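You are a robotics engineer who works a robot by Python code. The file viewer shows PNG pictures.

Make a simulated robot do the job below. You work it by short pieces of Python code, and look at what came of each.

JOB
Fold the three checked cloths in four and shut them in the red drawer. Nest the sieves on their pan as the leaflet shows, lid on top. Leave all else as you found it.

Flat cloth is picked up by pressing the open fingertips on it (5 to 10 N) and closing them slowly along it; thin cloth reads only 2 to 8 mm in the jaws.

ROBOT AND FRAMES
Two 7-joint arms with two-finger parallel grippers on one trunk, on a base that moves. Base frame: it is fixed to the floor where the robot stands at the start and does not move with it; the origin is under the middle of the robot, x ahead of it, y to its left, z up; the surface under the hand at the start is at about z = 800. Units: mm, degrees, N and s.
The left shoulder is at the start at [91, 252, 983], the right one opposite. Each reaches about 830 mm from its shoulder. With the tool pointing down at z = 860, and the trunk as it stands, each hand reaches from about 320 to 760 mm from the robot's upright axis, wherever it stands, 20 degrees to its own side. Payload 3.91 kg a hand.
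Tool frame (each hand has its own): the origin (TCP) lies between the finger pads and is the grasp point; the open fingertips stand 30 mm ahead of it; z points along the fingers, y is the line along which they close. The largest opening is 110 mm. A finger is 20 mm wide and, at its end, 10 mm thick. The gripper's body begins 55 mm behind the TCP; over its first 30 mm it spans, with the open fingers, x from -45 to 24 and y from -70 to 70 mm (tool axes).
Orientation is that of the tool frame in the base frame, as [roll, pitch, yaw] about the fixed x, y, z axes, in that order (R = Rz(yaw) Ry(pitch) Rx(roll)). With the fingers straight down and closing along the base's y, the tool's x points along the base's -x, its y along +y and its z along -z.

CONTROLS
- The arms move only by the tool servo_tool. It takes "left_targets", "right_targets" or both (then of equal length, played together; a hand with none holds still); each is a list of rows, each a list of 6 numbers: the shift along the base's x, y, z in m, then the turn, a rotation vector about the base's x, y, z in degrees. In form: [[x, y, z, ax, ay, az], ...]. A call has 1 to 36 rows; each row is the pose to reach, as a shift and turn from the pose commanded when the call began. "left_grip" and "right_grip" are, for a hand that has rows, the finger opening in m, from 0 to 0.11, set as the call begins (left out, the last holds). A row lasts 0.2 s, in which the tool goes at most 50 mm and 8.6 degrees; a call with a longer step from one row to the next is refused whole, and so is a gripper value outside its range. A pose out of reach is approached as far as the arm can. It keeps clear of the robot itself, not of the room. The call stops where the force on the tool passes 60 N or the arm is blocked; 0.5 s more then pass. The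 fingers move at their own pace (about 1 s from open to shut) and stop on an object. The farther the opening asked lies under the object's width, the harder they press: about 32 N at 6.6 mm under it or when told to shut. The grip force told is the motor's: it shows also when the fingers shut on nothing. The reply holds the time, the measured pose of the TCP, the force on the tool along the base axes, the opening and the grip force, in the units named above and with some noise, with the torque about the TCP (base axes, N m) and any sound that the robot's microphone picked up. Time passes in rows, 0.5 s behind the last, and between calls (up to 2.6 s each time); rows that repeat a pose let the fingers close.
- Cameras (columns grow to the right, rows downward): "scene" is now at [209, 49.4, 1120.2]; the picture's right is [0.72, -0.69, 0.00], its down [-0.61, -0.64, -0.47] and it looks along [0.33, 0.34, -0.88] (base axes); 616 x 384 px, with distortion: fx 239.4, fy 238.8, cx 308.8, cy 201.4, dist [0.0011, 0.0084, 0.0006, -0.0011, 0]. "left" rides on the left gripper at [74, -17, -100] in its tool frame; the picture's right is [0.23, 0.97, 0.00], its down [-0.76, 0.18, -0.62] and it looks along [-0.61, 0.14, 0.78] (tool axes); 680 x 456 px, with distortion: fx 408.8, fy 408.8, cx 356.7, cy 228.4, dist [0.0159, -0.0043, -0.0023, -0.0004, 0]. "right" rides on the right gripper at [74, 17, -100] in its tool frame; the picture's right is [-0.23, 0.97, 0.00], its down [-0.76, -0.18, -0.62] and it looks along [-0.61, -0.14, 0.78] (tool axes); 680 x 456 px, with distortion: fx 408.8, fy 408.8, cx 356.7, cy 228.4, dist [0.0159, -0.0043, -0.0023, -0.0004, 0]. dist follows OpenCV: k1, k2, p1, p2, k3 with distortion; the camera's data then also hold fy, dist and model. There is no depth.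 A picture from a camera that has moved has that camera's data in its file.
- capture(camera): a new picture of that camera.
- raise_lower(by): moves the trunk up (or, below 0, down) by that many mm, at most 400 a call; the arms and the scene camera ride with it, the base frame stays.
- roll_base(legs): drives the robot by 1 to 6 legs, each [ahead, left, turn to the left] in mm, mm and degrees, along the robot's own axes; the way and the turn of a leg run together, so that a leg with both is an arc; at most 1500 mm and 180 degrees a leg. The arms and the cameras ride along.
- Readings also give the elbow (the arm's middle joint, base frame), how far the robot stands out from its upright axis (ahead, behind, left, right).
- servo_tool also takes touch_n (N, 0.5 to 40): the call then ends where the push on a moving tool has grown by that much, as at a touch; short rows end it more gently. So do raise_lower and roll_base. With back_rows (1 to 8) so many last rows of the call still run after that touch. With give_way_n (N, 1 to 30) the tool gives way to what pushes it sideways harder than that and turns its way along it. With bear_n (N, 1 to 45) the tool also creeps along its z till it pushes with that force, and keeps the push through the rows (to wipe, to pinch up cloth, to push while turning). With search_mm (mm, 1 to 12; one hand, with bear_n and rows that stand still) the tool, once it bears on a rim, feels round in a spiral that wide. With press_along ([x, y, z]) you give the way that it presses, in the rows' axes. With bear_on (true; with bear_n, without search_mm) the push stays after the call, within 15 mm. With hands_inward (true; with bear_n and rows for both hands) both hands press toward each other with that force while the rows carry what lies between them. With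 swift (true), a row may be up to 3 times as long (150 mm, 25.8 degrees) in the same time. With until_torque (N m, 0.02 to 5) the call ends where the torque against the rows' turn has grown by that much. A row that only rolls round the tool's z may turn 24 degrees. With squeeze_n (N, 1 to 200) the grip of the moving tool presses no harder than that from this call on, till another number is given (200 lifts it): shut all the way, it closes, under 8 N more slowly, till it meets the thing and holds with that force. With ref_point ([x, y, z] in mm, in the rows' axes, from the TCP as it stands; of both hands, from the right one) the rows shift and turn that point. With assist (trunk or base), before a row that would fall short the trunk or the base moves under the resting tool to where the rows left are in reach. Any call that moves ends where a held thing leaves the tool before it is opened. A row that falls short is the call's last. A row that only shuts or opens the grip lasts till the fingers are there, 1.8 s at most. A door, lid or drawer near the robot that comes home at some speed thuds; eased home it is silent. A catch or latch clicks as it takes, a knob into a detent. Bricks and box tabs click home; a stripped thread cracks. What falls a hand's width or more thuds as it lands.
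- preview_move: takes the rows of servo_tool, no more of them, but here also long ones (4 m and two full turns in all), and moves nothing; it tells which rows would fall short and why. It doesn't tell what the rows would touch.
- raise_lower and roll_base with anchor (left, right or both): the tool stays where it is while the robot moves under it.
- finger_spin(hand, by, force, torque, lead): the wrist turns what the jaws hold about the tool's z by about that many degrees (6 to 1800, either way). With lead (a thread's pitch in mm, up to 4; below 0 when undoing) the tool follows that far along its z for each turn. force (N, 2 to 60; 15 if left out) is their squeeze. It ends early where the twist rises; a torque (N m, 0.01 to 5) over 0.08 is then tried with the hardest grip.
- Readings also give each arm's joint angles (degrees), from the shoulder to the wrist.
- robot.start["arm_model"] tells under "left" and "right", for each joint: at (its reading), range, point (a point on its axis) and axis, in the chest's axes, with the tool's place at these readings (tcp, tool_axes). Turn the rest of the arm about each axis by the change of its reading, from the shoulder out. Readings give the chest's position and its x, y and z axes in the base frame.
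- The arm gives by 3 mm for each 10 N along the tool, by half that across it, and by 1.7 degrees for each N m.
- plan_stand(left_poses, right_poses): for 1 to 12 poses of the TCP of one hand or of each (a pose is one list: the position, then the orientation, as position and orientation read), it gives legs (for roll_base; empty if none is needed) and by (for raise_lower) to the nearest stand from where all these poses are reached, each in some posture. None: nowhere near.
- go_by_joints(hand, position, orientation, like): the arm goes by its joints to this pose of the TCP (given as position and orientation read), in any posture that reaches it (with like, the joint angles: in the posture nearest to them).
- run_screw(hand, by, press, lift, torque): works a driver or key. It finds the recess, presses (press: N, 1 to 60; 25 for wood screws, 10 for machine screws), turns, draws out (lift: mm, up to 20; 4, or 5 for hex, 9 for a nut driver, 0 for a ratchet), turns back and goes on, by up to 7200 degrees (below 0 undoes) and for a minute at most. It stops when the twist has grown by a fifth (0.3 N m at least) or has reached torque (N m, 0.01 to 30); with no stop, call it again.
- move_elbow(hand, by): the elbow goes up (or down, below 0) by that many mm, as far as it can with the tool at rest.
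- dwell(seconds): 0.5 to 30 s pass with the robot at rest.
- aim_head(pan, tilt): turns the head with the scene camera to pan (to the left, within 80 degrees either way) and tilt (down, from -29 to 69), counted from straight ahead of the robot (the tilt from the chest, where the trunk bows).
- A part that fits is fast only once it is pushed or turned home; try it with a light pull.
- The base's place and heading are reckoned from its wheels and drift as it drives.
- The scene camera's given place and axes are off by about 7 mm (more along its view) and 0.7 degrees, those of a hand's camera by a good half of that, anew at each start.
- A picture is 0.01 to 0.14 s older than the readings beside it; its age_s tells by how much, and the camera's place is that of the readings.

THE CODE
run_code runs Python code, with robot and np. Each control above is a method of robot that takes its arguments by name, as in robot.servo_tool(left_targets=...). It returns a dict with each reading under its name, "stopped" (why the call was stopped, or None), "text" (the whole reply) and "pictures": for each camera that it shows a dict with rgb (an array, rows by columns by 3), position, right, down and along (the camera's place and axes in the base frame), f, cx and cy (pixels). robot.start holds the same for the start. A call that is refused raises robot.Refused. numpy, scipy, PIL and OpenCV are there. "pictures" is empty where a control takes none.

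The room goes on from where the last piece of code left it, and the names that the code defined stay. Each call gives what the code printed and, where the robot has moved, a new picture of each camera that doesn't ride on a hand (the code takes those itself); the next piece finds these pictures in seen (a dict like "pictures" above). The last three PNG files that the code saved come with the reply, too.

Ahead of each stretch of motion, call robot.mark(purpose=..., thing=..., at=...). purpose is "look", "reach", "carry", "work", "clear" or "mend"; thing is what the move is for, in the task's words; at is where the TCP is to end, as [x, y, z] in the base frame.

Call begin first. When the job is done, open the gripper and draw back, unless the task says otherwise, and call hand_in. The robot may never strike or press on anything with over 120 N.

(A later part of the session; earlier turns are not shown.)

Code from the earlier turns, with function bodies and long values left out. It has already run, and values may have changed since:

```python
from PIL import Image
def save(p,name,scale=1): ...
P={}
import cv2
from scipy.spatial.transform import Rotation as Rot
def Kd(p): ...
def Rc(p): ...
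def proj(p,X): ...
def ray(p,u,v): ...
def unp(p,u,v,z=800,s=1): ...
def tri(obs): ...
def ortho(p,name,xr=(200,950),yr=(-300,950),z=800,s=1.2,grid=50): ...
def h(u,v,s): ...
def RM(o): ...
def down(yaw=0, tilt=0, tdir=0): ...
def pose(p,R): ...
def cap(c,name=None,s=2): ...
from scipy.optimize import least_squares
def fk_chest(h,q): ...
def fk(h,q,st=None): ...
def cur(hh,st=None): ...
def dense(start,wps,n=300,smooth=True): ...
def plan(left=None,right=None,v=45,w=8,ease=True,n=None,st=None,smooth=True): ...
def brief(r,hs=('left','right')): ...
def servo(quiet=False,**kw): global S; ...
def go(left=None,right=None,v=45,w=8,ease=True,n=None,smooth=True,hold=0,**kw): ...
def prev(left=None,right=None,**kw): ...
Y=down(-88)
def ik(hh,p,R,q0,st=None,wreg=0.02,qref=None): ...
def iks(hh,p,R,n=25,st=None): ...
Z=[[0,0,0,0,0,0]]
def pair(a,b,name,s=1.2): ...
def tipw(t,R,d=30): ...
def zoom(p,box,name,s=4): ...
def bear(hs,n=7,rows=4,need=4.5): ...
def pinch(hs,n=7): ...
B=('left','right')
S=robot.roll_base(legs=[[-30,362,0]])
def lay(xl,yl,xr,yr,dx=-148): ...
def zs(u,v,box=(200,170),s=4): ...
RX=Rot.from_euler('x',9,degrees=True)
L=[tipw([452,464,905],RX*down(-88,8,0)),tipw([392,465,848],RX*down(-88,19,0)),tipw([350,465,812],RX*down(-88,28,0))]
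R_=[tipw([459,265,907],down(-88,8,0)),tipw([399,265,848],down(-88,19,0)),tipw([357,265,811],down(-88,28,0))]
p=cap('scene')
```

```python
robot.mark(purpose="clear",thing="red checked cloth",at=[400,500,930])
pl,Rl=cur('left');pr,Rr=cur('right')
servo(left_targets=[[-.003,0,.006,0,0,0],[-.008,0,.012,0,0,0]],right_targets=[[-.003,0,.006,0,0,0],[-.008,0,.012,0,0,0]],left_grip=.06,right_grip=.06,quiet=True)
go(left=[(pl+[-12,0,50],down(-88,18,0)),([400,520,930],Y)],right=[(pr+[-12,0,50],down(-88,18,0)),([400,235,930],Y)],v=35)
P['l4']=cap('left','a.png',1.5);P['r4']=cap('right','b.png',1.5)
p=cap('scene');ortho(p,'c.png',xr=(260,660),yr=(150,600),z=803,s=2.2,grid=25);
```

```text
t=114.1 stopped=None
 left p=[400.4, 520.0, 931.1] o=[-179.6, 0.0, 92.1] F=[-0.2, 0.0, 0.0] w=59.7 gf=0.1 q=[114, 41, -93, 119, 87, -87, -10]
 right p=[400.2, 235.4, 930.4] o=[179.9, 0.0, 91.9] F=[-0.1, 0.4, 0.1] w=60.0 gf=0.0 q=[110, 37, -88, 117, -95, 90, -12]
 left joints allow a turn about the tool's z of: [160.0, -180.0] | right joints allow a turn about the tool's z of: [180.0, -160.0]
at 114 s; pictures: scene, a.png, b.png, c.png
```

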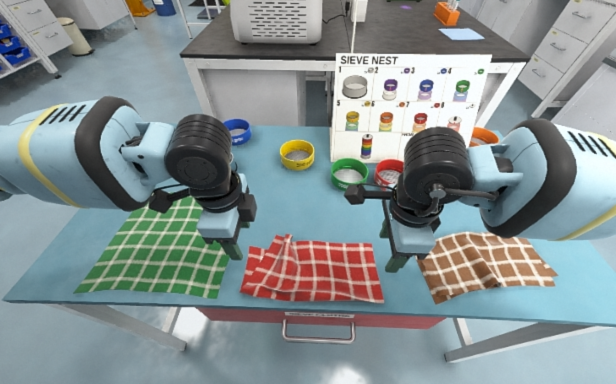

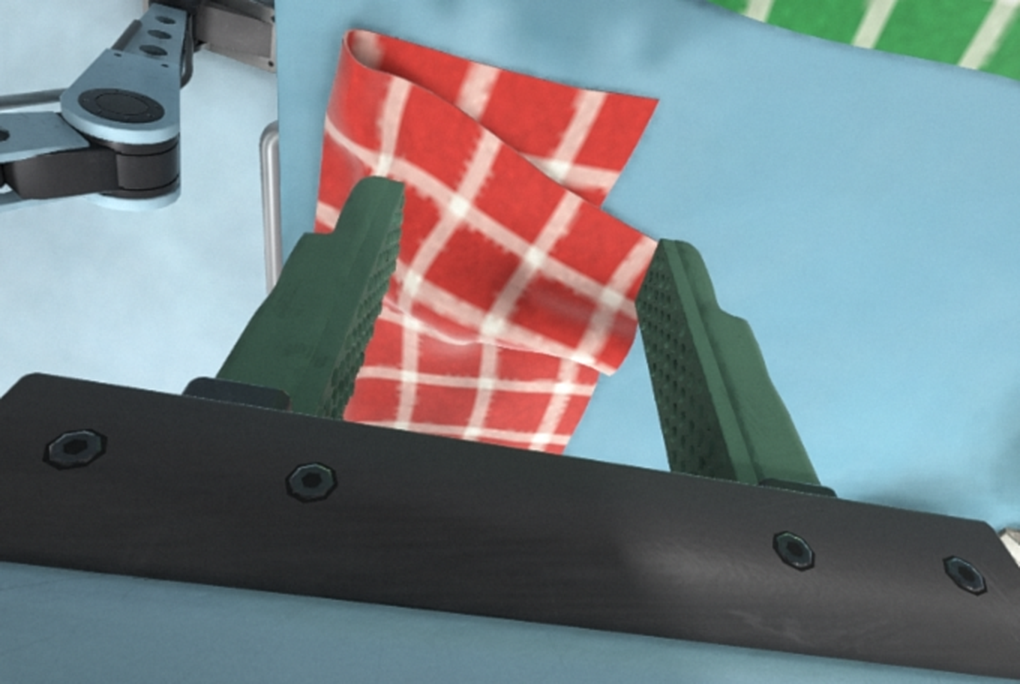

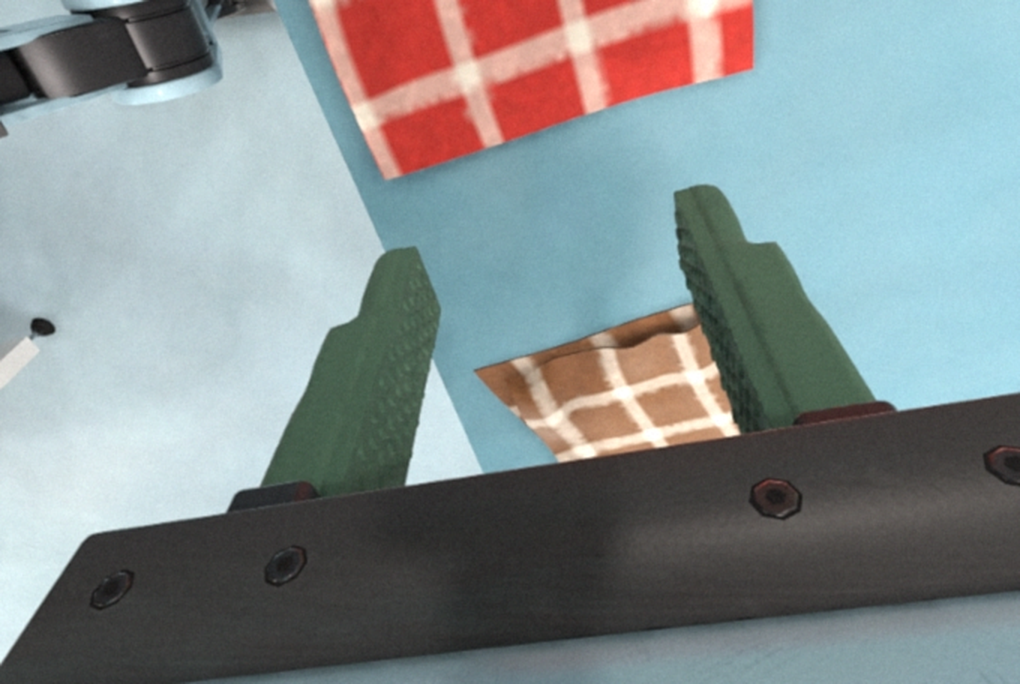

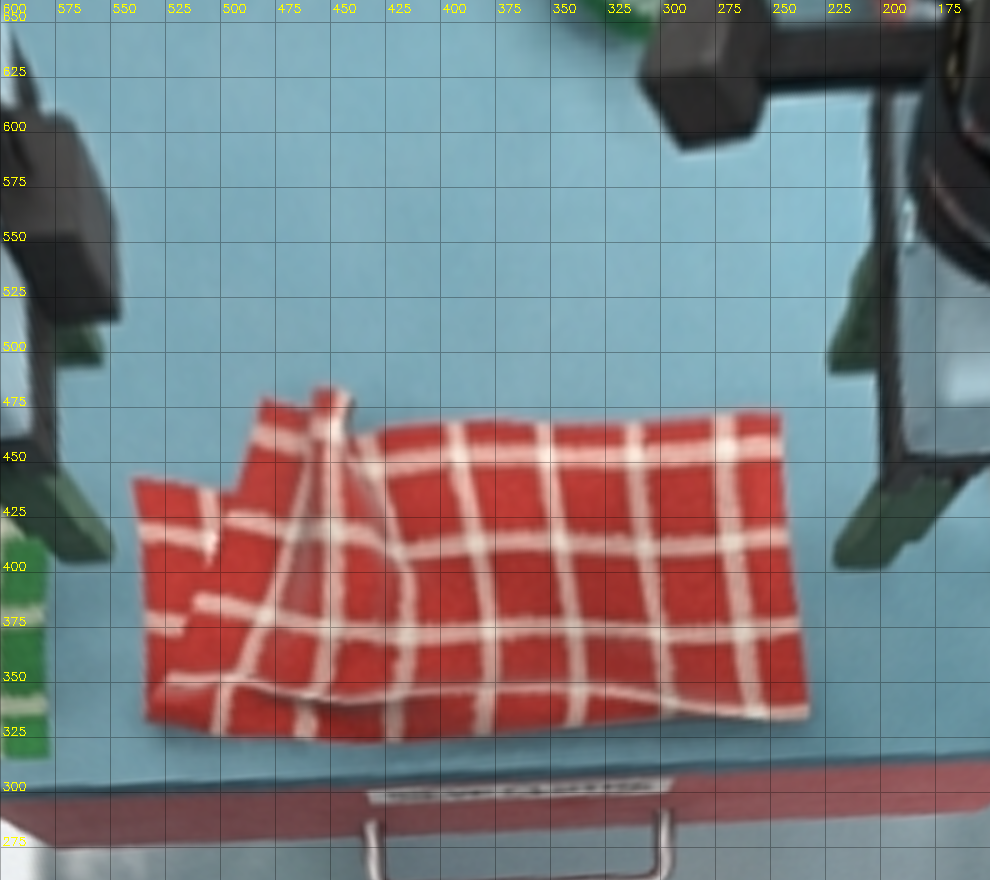

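```python
def fingers_overlay(p,hh,name,s=3,box=(200,80,560,320)):
    pos,R=cur(hh); w=S[hh+'_grip_width']/2
    im=np.array(Image.fromarray(p['rgb']).crop(box).resize(((box[2]-box[0])*s,(box[3]-box[1])*s),Image.LANCZOS))
    for sy in(-1,1):
        for (x,y,z) in [(10,w,30),(-10,w,30),(10,w+10,30),(10,w,0),(-10,w,0)]:
            uv=proj(p,pos+R.apply([x,sy*y,z]))[0]; cv2.circle(im,(int((uv[0]-box[0]+.5)*s),int((uv[1]-box[1]+.5)*s)),4,(255,255,0),-1)
    Image.fromarray(im).save(name)
fingers_overlay(P['l4'],'left','a.png',box=(160,80,560,320));fingers_overlay(P['r4'],'right','b.png',box=(160,80,560,320))
```

```text
at 114 s; pictures: a.png, b.png
```

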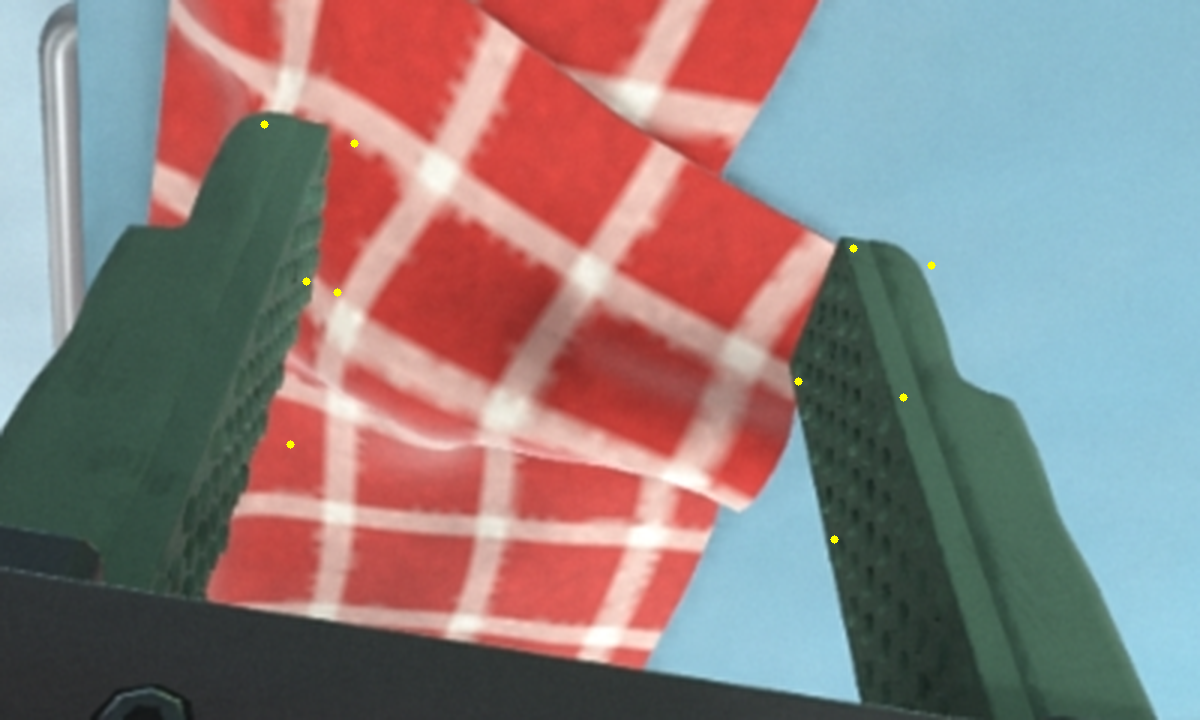

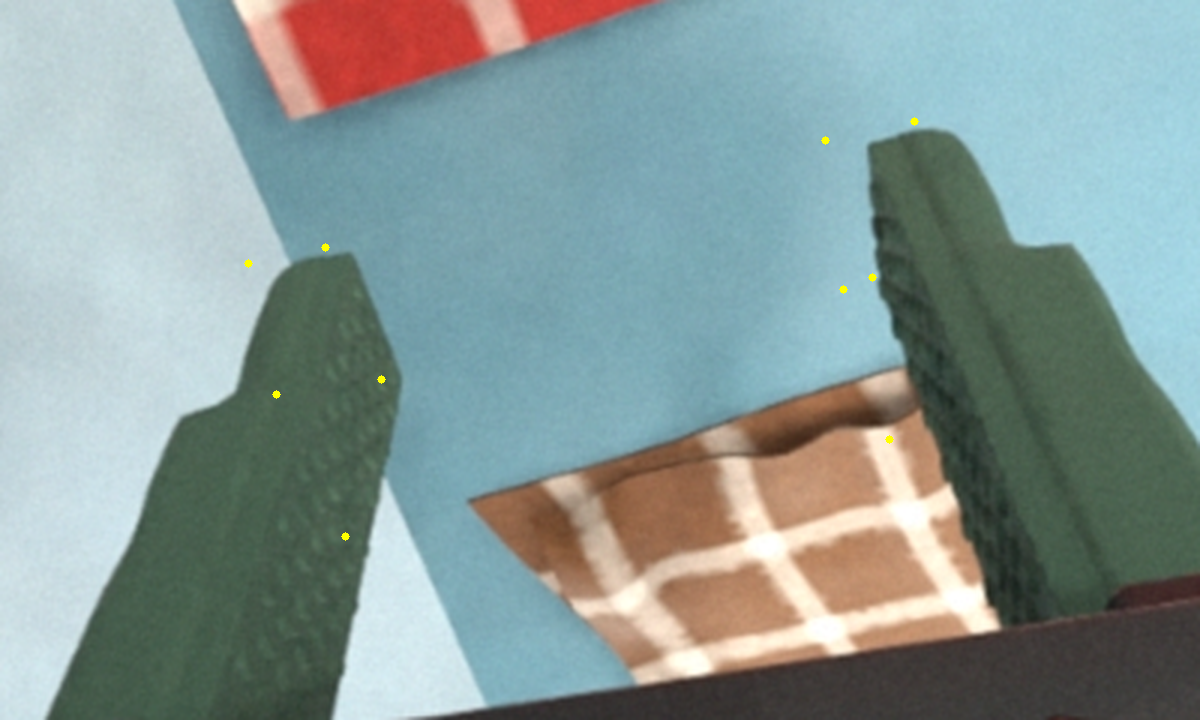

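```python
def b3(u,v): return (160+(u+.5)/3-.5,80+(v+.5)/3-.5)
obs={'left':[((10,-55,30),h(388,210,2)),((-10,-55,30),h(388,315,2)),((10,55,30),h(1012,346,2)),((-10,55,30),h(968,424,2)),
             ((10,-30,30),b3(329,125)),((10,30,30),b3(838,237)),((-10,30,30),b3(790,368))],
     'right':[((10,-55,30),h(426,356,2)),((-10,-55,30),h(467,435,2)),((10,55,30),h(1051,222,2)),((-10,55,30),h(1049,326,2)),
             ((10,-30,30),b3(353,253)),((-10,-30,30),b3(403,378)),((10,30,30),b3(868,145))]}
CAMT={};CAL={}
for hh,pic in(('left',P['l4']),('right',P['r4'])):
    pos,R=cur(hh); c=dict(pic); c['position']=R.inv().apply(pic['position']-pos)
    for k in('right','down','along'): c[k]=R.inv().apply(pic[k])
    CAMT[hh]=c
def corr(p,x):
    q=dict(p); M=Rc(p); q['position']=np.array(p['position'])+M.T@x[:3]; M2=Rot.from_rotvec(x[3:6],degrees=True).as_matrix()@M
    q['right'],q['down'],q['along']=M2; return q
for hh in B:
    X=np.array([o[0] for o in obs[hh]],float);U=np.array([o[1] for o in obs[hh]])
    f=lambda x: np.r_[(proj(corr(CAMT[hh],x),X*[1+x[6]/10,1,1])-U).ravel()/1.0,x[:3]/3,x[3:6]/.3,x[6]/1]
    s=least_squares(f,np.zeros(7));CAL[hh]=s.x[:6];print(hh,s.x.round(2),np.abs(s.fun[:14]).max().round(1))
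def cap(c,name=None,s=2):
    p=robot.capture(camera=c)['pictures'][c]
    if name: save(p,name,s)
    return corr(p,CAL[c]) if c in CAL else p
robot.mark(purpose="reach",thing="green checked cloth",at=[340,885,931])
S=robot.roll_base(legs=[[-62,365,0]]);brief(S);print(S['robot x, y, heading'])
p=cap('scene','a.png',2);P['s6']=p;ortho(p,'c.png',xr=(250,650),yr=(520,960),z=802,s=2.2,grid=25);
P['l5']=cap('left');P['r5']=cap('right');pair(P['l5'],P['r5'],'b.png')
```

```text
left [ 1.91  1.53  2.08  0.01  0.03  0.03 -0.44] 1.5
right [-3.57 -0.72  3.07 -0.    0.06  0.15 -0.57] 1.1
t=117.9 stopped=None
 left p=[343.1, 877.9, 929.9] o=[-179.7, -0.1, 91.9] F=[0.1, 0.0, 0.0] w=59.7 gf=0.0 q=[114, 41, -93, 119, 87, -87, -10]
 right p=[342.5, 593.0, 930.7] o=[-180.0, -0.1, 91.7] F=[0.2, 0.1, 0.1] w=60.0 gf=0.1 q=[110, 37, -88, 117, -95, 90, -12]
[-82.1, 725.5, -0.8]
at 118 s; pictures: scene, a.png, c.png, b.png
```

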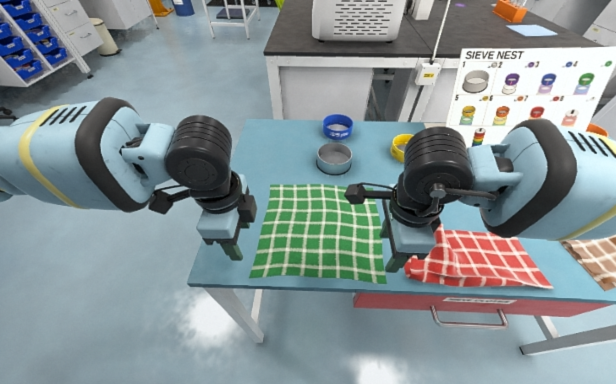

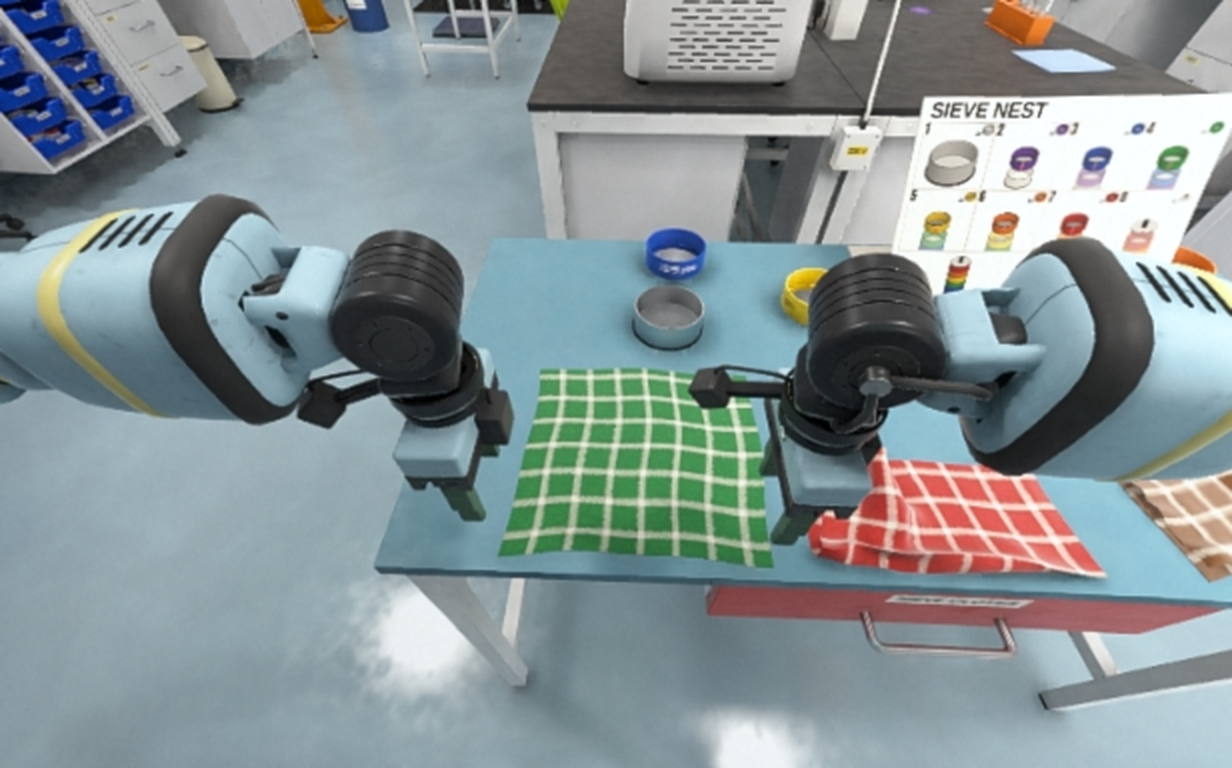

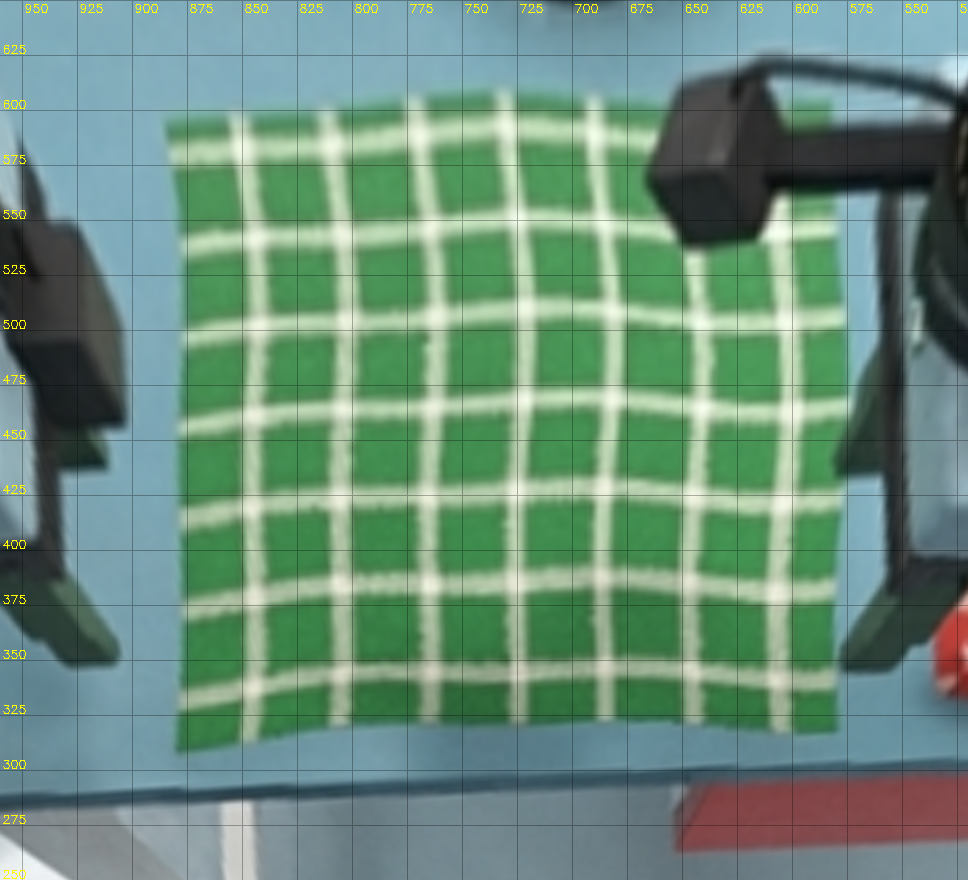

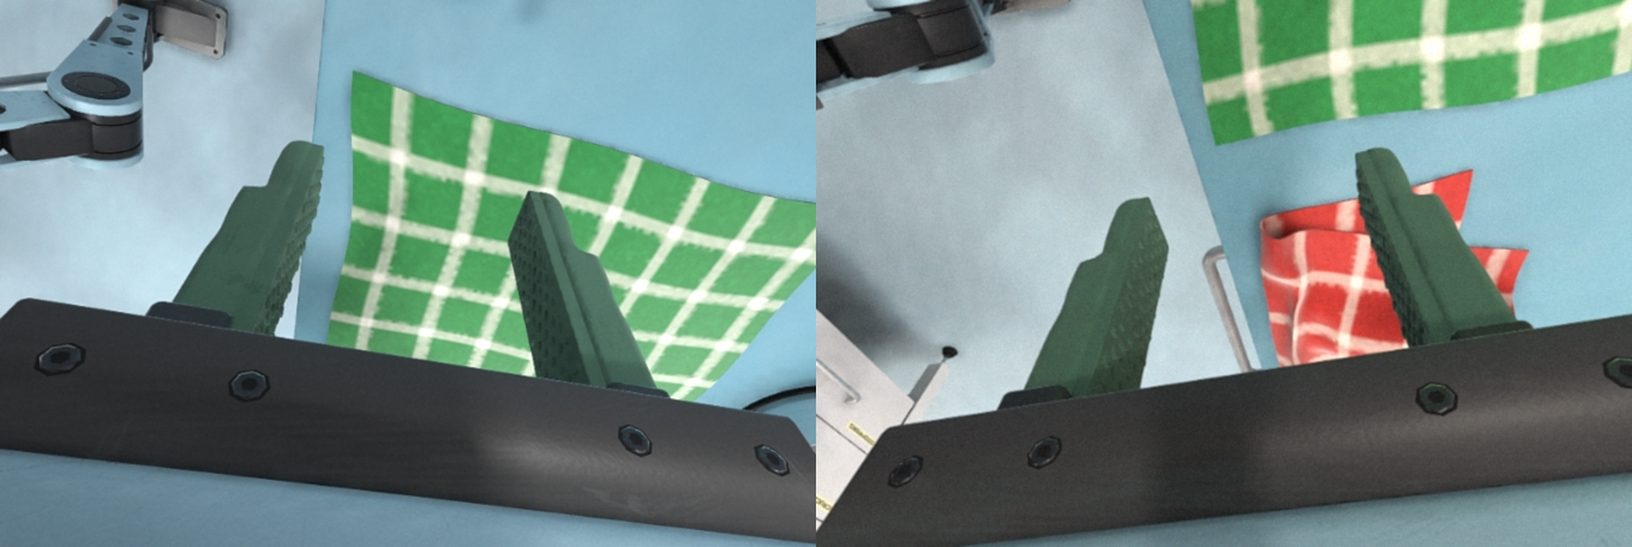

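```python
robot.mark(purpose="reach",thing="green checked cloth, ends of the middle line",at=[458,848,846])
go(left=[([450,851,880],Y),([458,848,846],Y)],right=[([453,606,880],Y),([461,608,846],Y)],left_grip=.044,right_grip=.044,v=35)
P['l4']=cap('left');P['r4']=cap('right')
a=ortho(P['l4'],None,xr=(390,530),yr=(790,900),z=801,s=5,grid=10);b=ortho(P['r4'],None,xr=(390,530),yr=(560,670),z=801,s=5,grid=10)
Image.fromarray(np.hstack([a,b])).save('a.png')
```

```text
t=120.3 stopped=None
 left p=[457.8, 848.9, 845.6] o=[-179.8, -0.1, 91.9] F=[0.2, -0.1, 0.0] w=43.7 gf=0.1 q=[106, 27, -96, 86, 82, -80, -27]
 right p=[460.4, 608.8, 846.0] o=[-180.0, 0.0, 91.8] F=[0.3, 0.2, -0.1] w=44.0 gf=0.0 q=[103, 24, -91, 84, -101, 83, -32]
 left joints allow a turn about the tool's z of: [140.0, -200.0] | right joints allow a turn about the tool's z of: [210.0, -140.0]
at 120 s; pictures: scene, a.png
```

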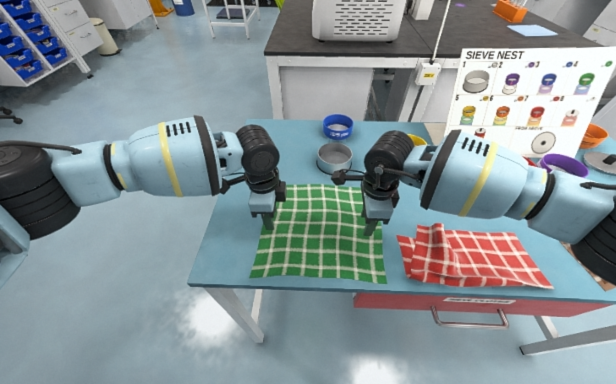

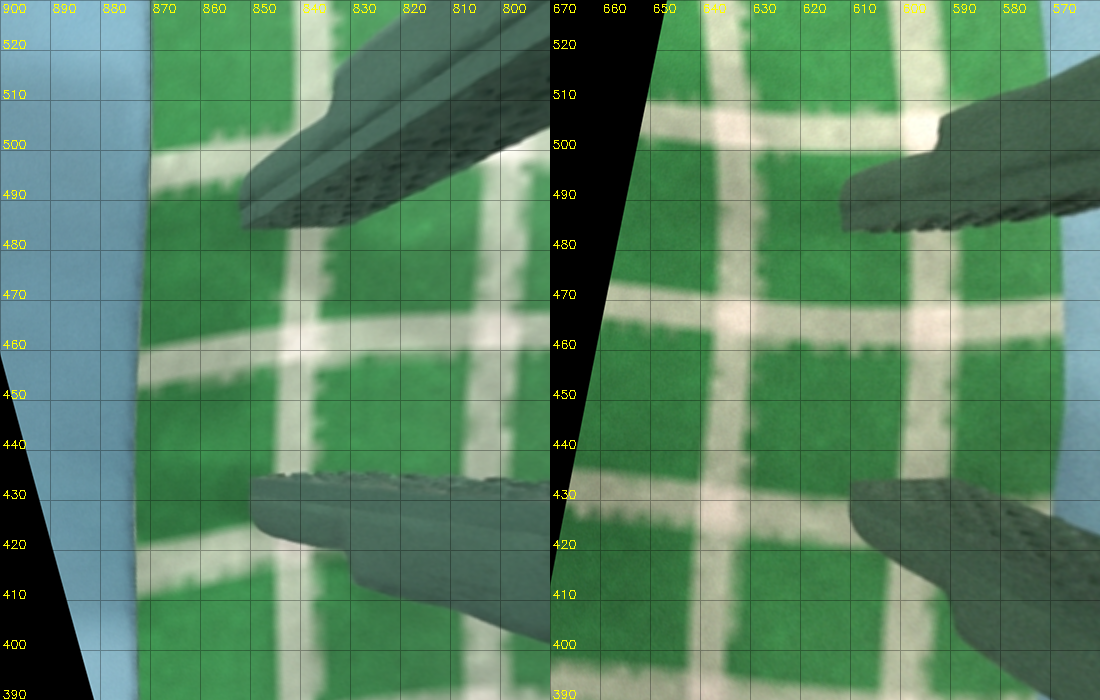

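```python
robot.mark(purpose="work",thing="green checked cloth, pinch the middle line",at=[458,846,830])
go(left=[([458,846,833],Y)],right=[([461.5,600,833],Y)],v=10,quiet=True)
if bear(B,n=7,rows=3): pinch(B)
P['l4']=cap('left');P['r4']=cap('right');pair(P['l4'],P['r4'],'a.png')
p=cap('scene');ortho(p,'c.png',xr=(250,650),yr=(520,960),z=802,s=2.2,grid=25);
def lay2(xl,yl,xr,yr,dx=-150,T=58):
    def one(x,y): return [tipw([x+dx*.33,y,905],down(-88,T*.3,0)),tipw([x+dx*.72,y,850],down(-88,T*.68,0)),tipw([x+dx,y,818],down(-88,T,0))]
    return one(xl,yl),one(xr,yr)
L,R_=lay2(503,845,510,602)
prev(left=[([503,845,972],Y)]+L,right=[([510,602,972],Y)]+R_,v=25)
```

```text
bear [8.3, 7.9] [830.0, 830.3]
t=127.8 stopped=None
 left p=[457.5, 845.3, 830.1] o=[179.6, 0.1, 92.2] F=[0.6, 0.6, 5.8] w=2.6 gf=8.7 q=[104, 26, -96, 85, 80, -78, -26]
 right p=[461.4, 600.5, 830.3] o=[179.8, -0.1, 92.3] F=[-0.5, 0.7, 7.9] w=2.2 gf=31.2 q=[102, 25, -91, 83, -102, 81, -34]
 left joints allow a turn about the tool's z of: [140.0, -200.0] | right joints allow a turn about the tool's z of: [210.0, -140.0]
17 rows: right hand would fall short: row 17 (row 17: joint 3, 5 at its end (1 is at the shoulder); short by 6.0 mm and 2.0 degrees; another posture of the arm reaches the last pose; with assist the robot looks for a place from which the rows are in reach)
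at 128 s; pictures: scene, a.png, c.png
```

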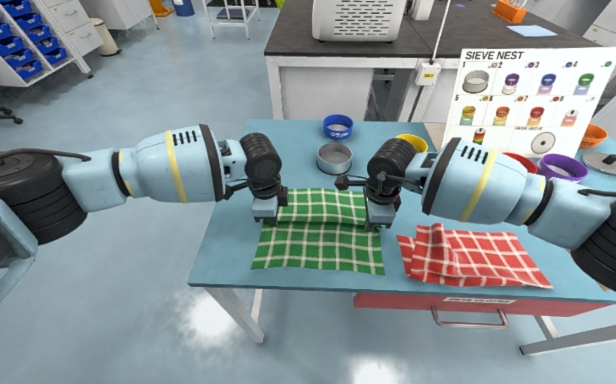

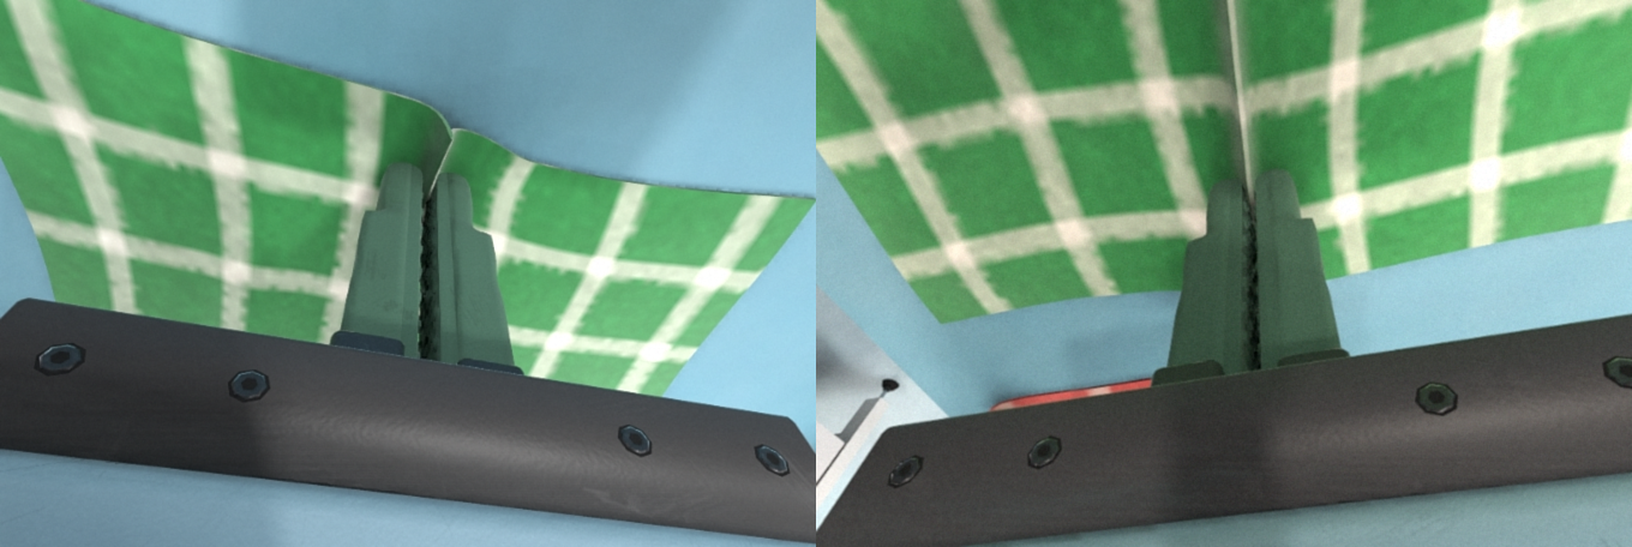

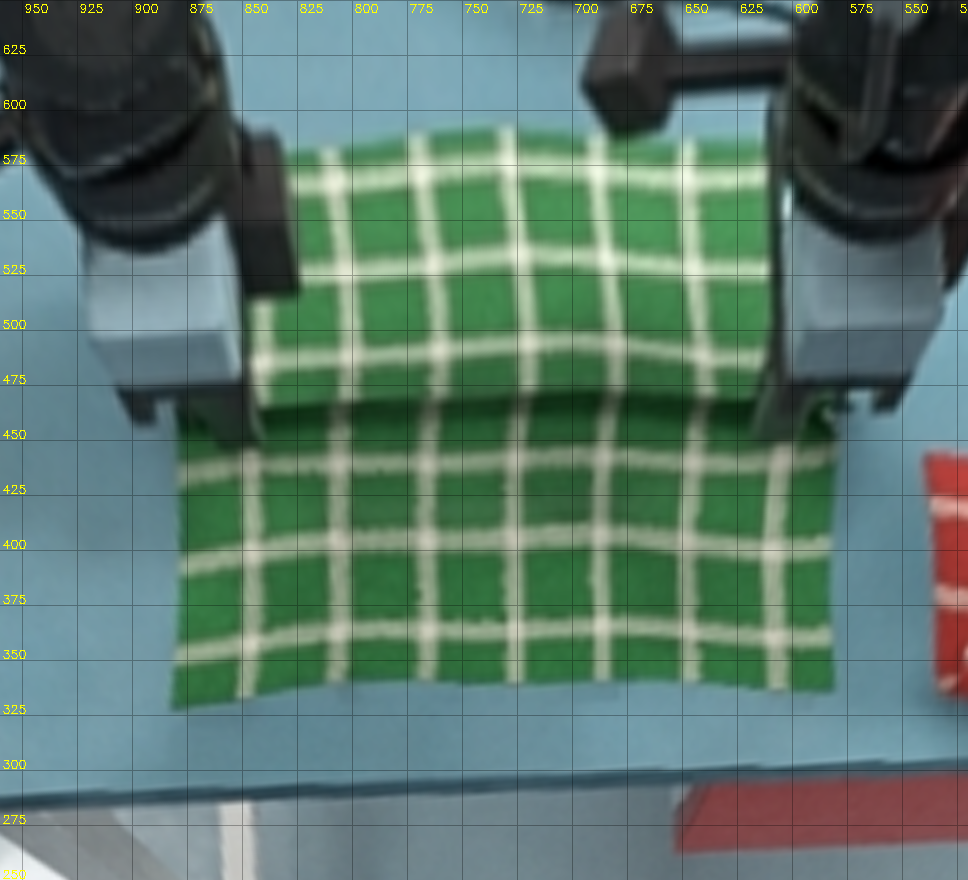

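```python
robot.mark(purpose="work",thing="green checked cloth, first fold",at=[503,845,972])
go(left=[([461,845,885],Y),([503,845,972],Y)],right=[([465,600.5,885],Y),([510,600.5,972],Y)],v=30)
P['l4']=cap('left');P['r4']=cap('right');pair(P['l4'],P['r4'],'b.png')
L,R_=lay2(503,846,510,600,dx=-148,T=53)
prev(left=L,right=R_,v=22)
robot.mark(purpose="work",thing="green checked cloth, first fold",at=L[-1][0].round().tolist())
go(left=L,right=R_,v=22)
P['l4']=cap('left');P['r4']=cap('right');pair(P['l4'],P['r4'],'a.png')
p=cap('scene');ortho(p,'c.png',xr=(250,650),yr=(520,960),z=803,s=2.2,grid=25);
```

```text
t=130.3 stopped=None
 left p=[503.6, 845.4, 969.0] o=[-179.8, 0.1, 91.8] F=[0.1, -0.5, -0.1] w=2.6 gf=8.4 q=[116, 23, -89, 76, 90, -91, -34]
 right p=[510.1, 599.9, 967.5] o=[-179.7, 0.3, 91.8] F=[0.2, 0.8, 0.0] w=2.2 gf=31.3 q=[114, 21, -85, 73, -93, 94, -41]
 left joints allow a turn about the tool's z of: [130.0, -200.0] | right joints allow a turn about the tool's z of: [210.0, -130.0]
12 rows: every row is in reach
t=134.2 stopped=None
 left p=[330.2, 845.7, 835.4] o=[127.0, 1.8, 91.2] F=[-0.4, -3.4, 1.4] w=2.7 gf=8.2 q=[97, 32, -117, 133, 3, -97, 26]
 right p=[337.9, 599.4, 835.8] o=[126.9, 1.7, 91.4] F=[1.0, 2.8, 1.0] w=2.2 gf=32.0 q=[124, 11, -145, 132, -163, 88, 54]
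 left joints allow a turn about the tool's z of: [230.0, -240.0] | right joints allow a turn about the tool's z of: [120.0, -220.0]
at 134 s; pictures: scene, b.png, a.png, c.png
```

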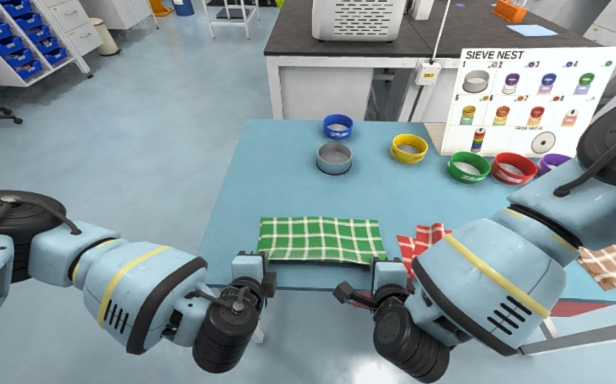

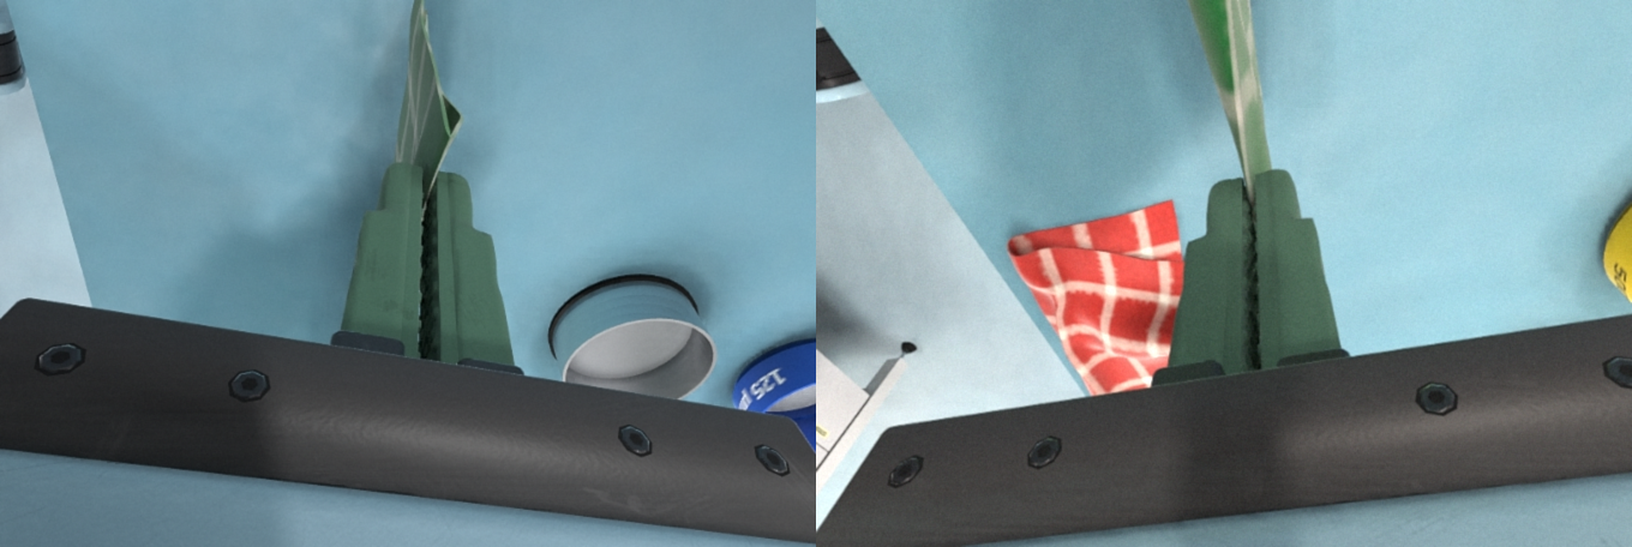

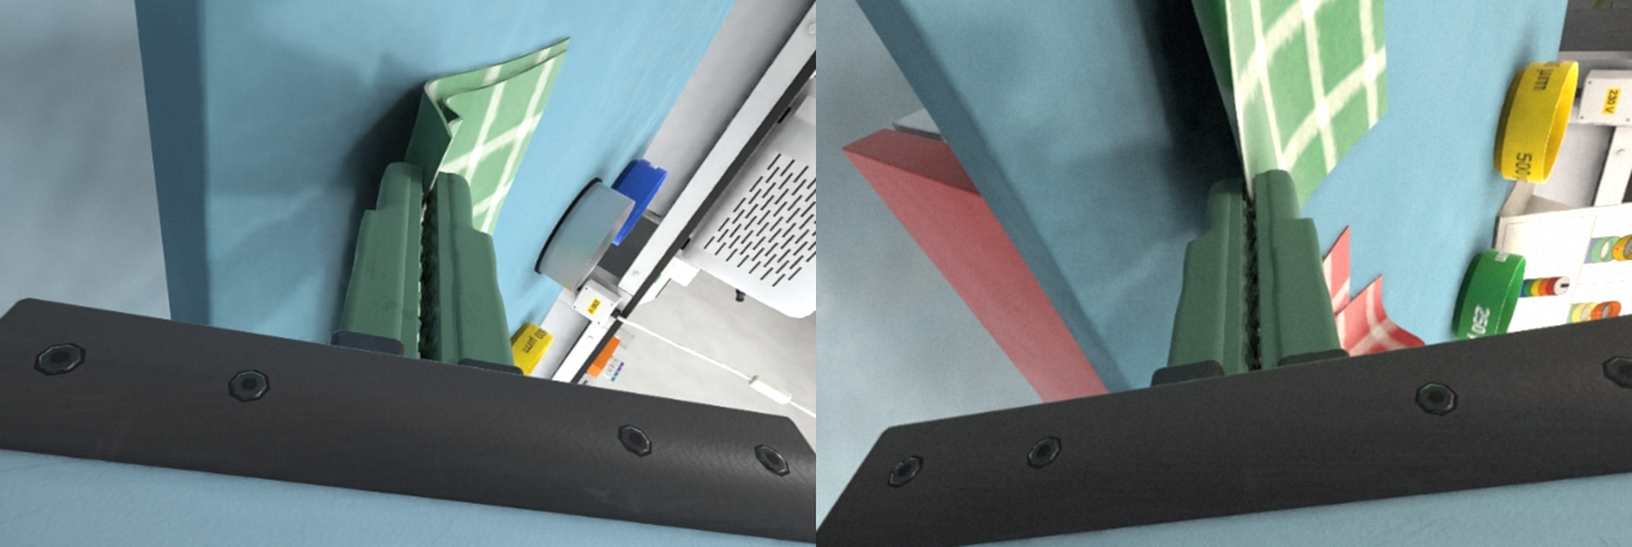

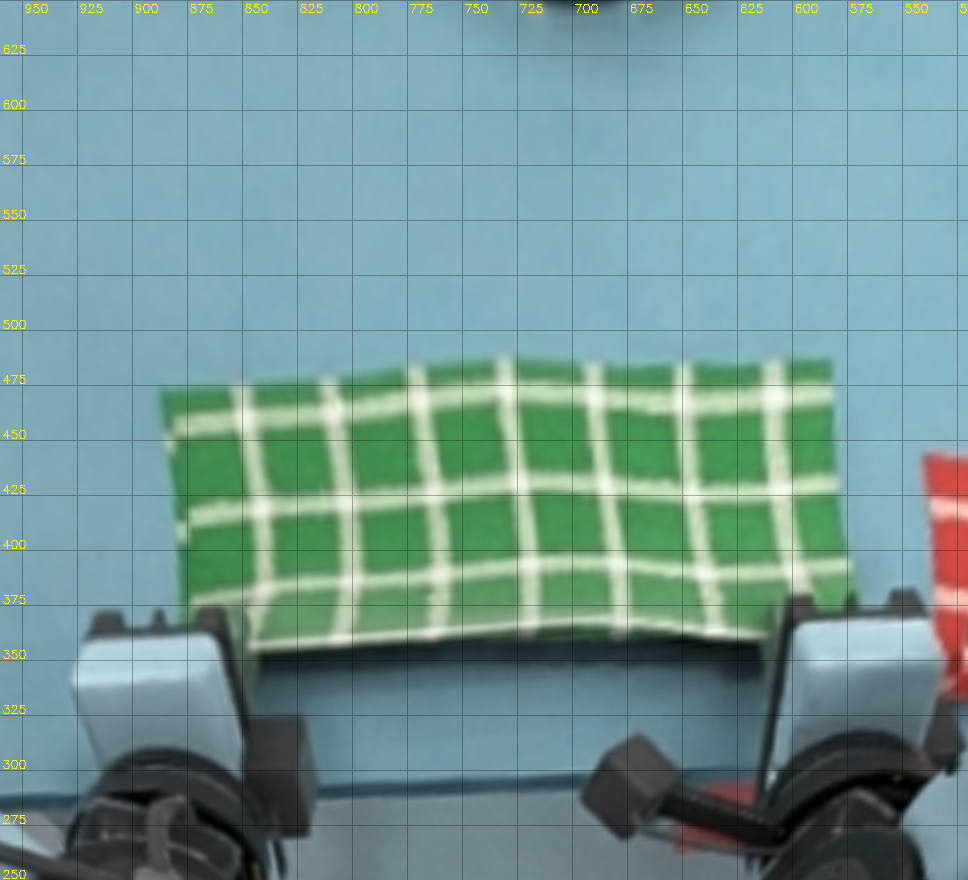

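```python
robot.mark(purpose="clear",thing="green checked cloth",at=[340,870,930])
servo(left_targets=[[0,0,.003,0,0,0]],right_targets=[[0,0,.003,0,0,0]],left_grip=.024,right_grip=.024,quiet=True)
P['l4']=cap('left');P['r4']=cap('right');pair(P['l4'],P['r4'],'b.png')
L=[tipw([334,846,821],down(-88,43,0)),tipw([312,846,826],down(-88,28,0)),([315,855,890],down(-88,8,0)),([340,870,930],Y)]
R_=[tipw([341,600,821],down(-88,43,0)),tipw([319,600,826],down(-88,28,0)),([320,595,890],down(-88,8,0)),([340,590,930],Y)]
prev(left=L,right=R_,v=30)
go(left=L,right=R_,v=30)
P['l4']=cap('left');P['r4']=cap('right');pair(P['l4'],P['r4'],'a.png')
p=cap('scene');ortho(p,'c.png',xr=(250,650),yr=(520,960),z=803,s=2.2,grid=25);
```

```text
9 rows: every row is in reach
t=137.2 stopped=None
 left p=[339.7, 869.6, 930.1] o=[179.9, -0.1, 92.1] F=[-0.1, 0.1, -0.1] w=23.6 gf=0.0 q=[111, 40, -90, 119, 85, -90, -8]
 right p=[340.3, 590.5, 930.9] o=[-179.8, 0.0, 92.1] F=[0.2, -0.1, 0.4] w=24.1 gf=0.0 q=[136, 32, -118, 117, -82, 67, -14]
 left joints allow a turn about the tool's z of: [160.0, -180.0] | right joints allow a turn about the tool's z of: [190.0, -160.0]
at 137 s; pictures: scene, b.png, a.png, c.png
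```

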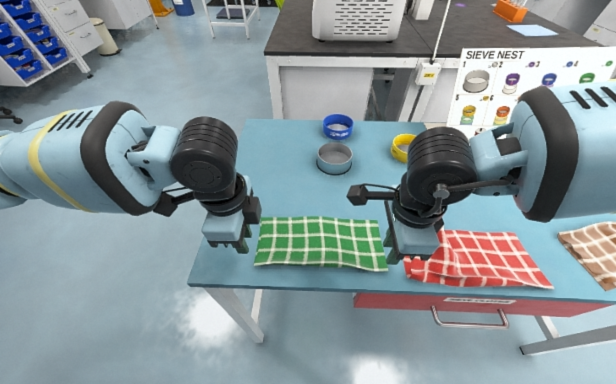

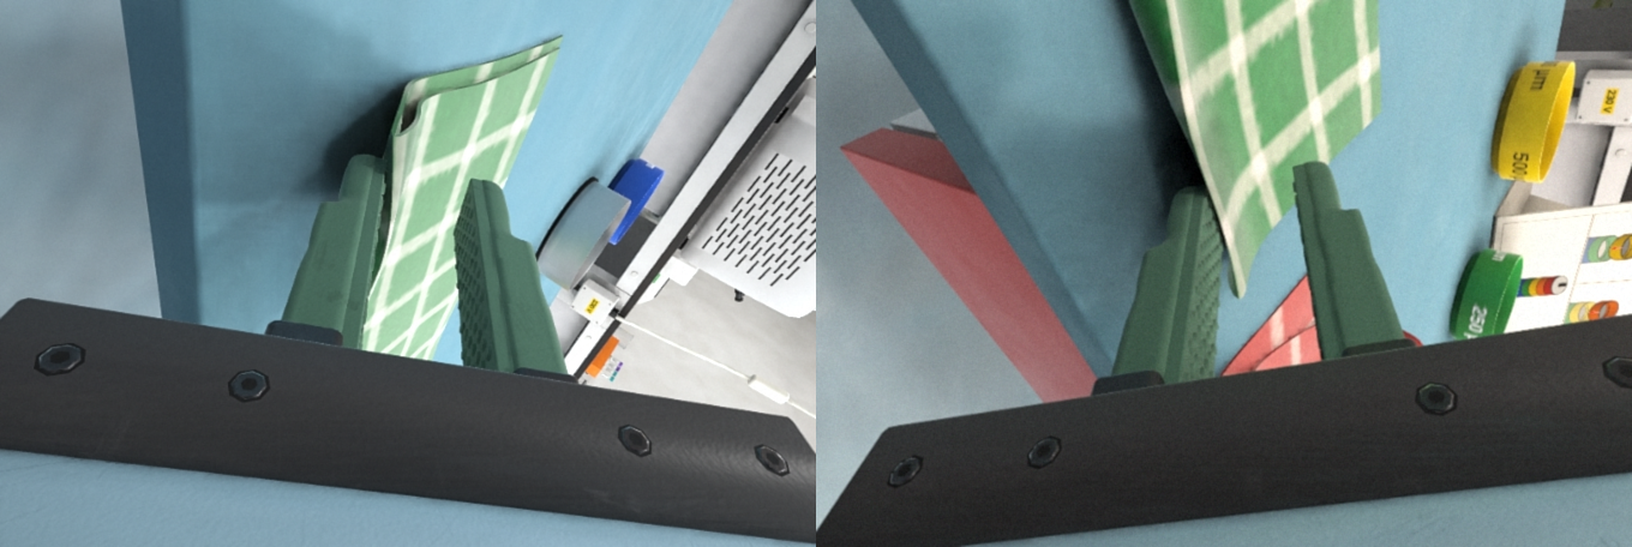

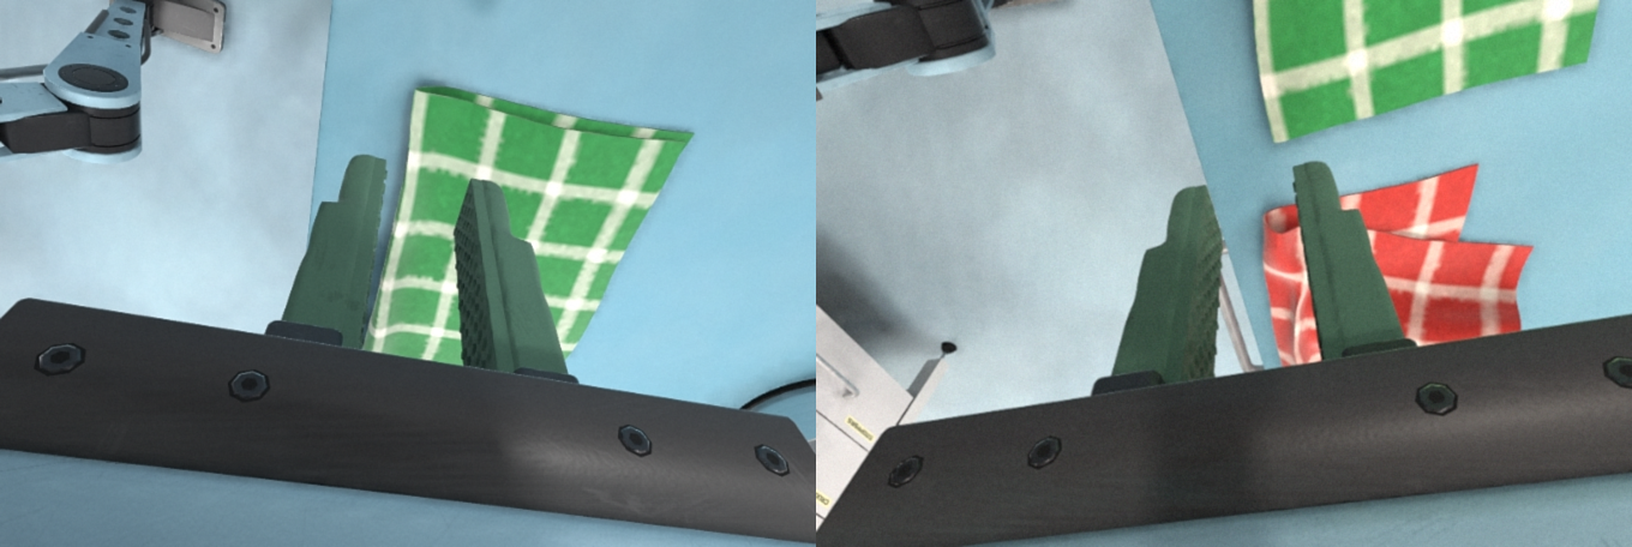

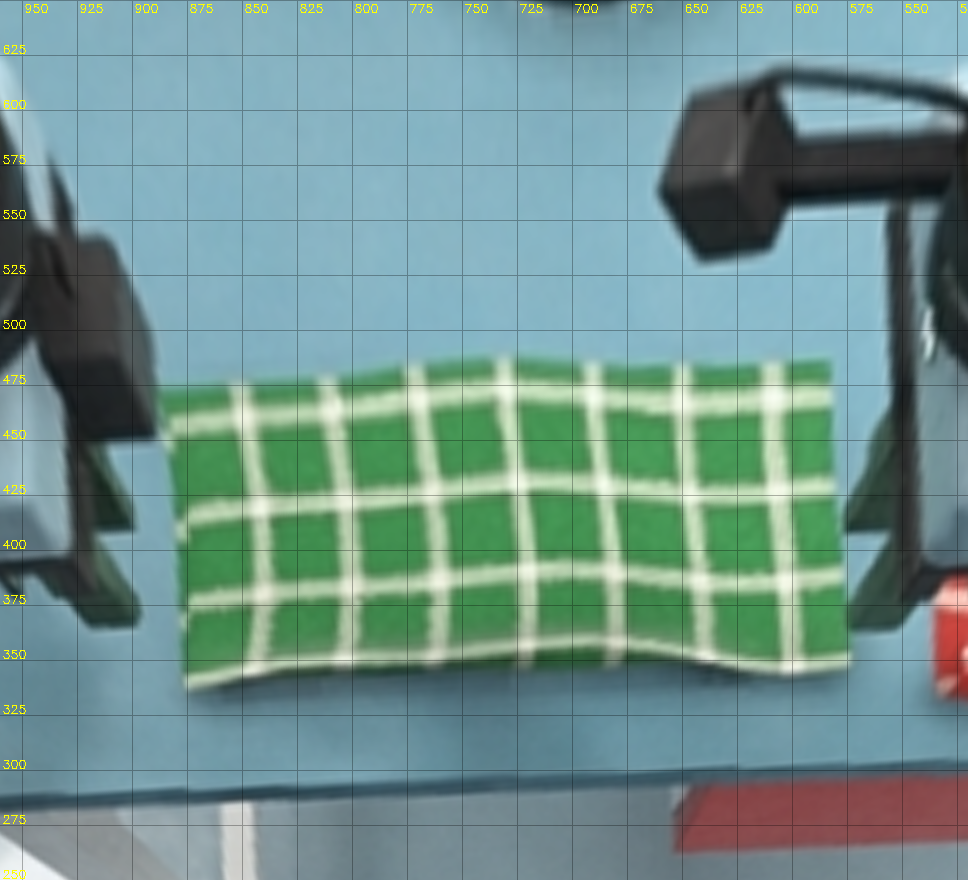

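```python
zoom(P['s5'],(180,290,460,360),'a.png',5);zoom(P['s6'],(340,275,616,345),'b.png',5);zoom(P['s2'],(20,295,300,365),'c.png',5)
```

```text
at 137 s; pictures: a.png, b.png, c.png
```

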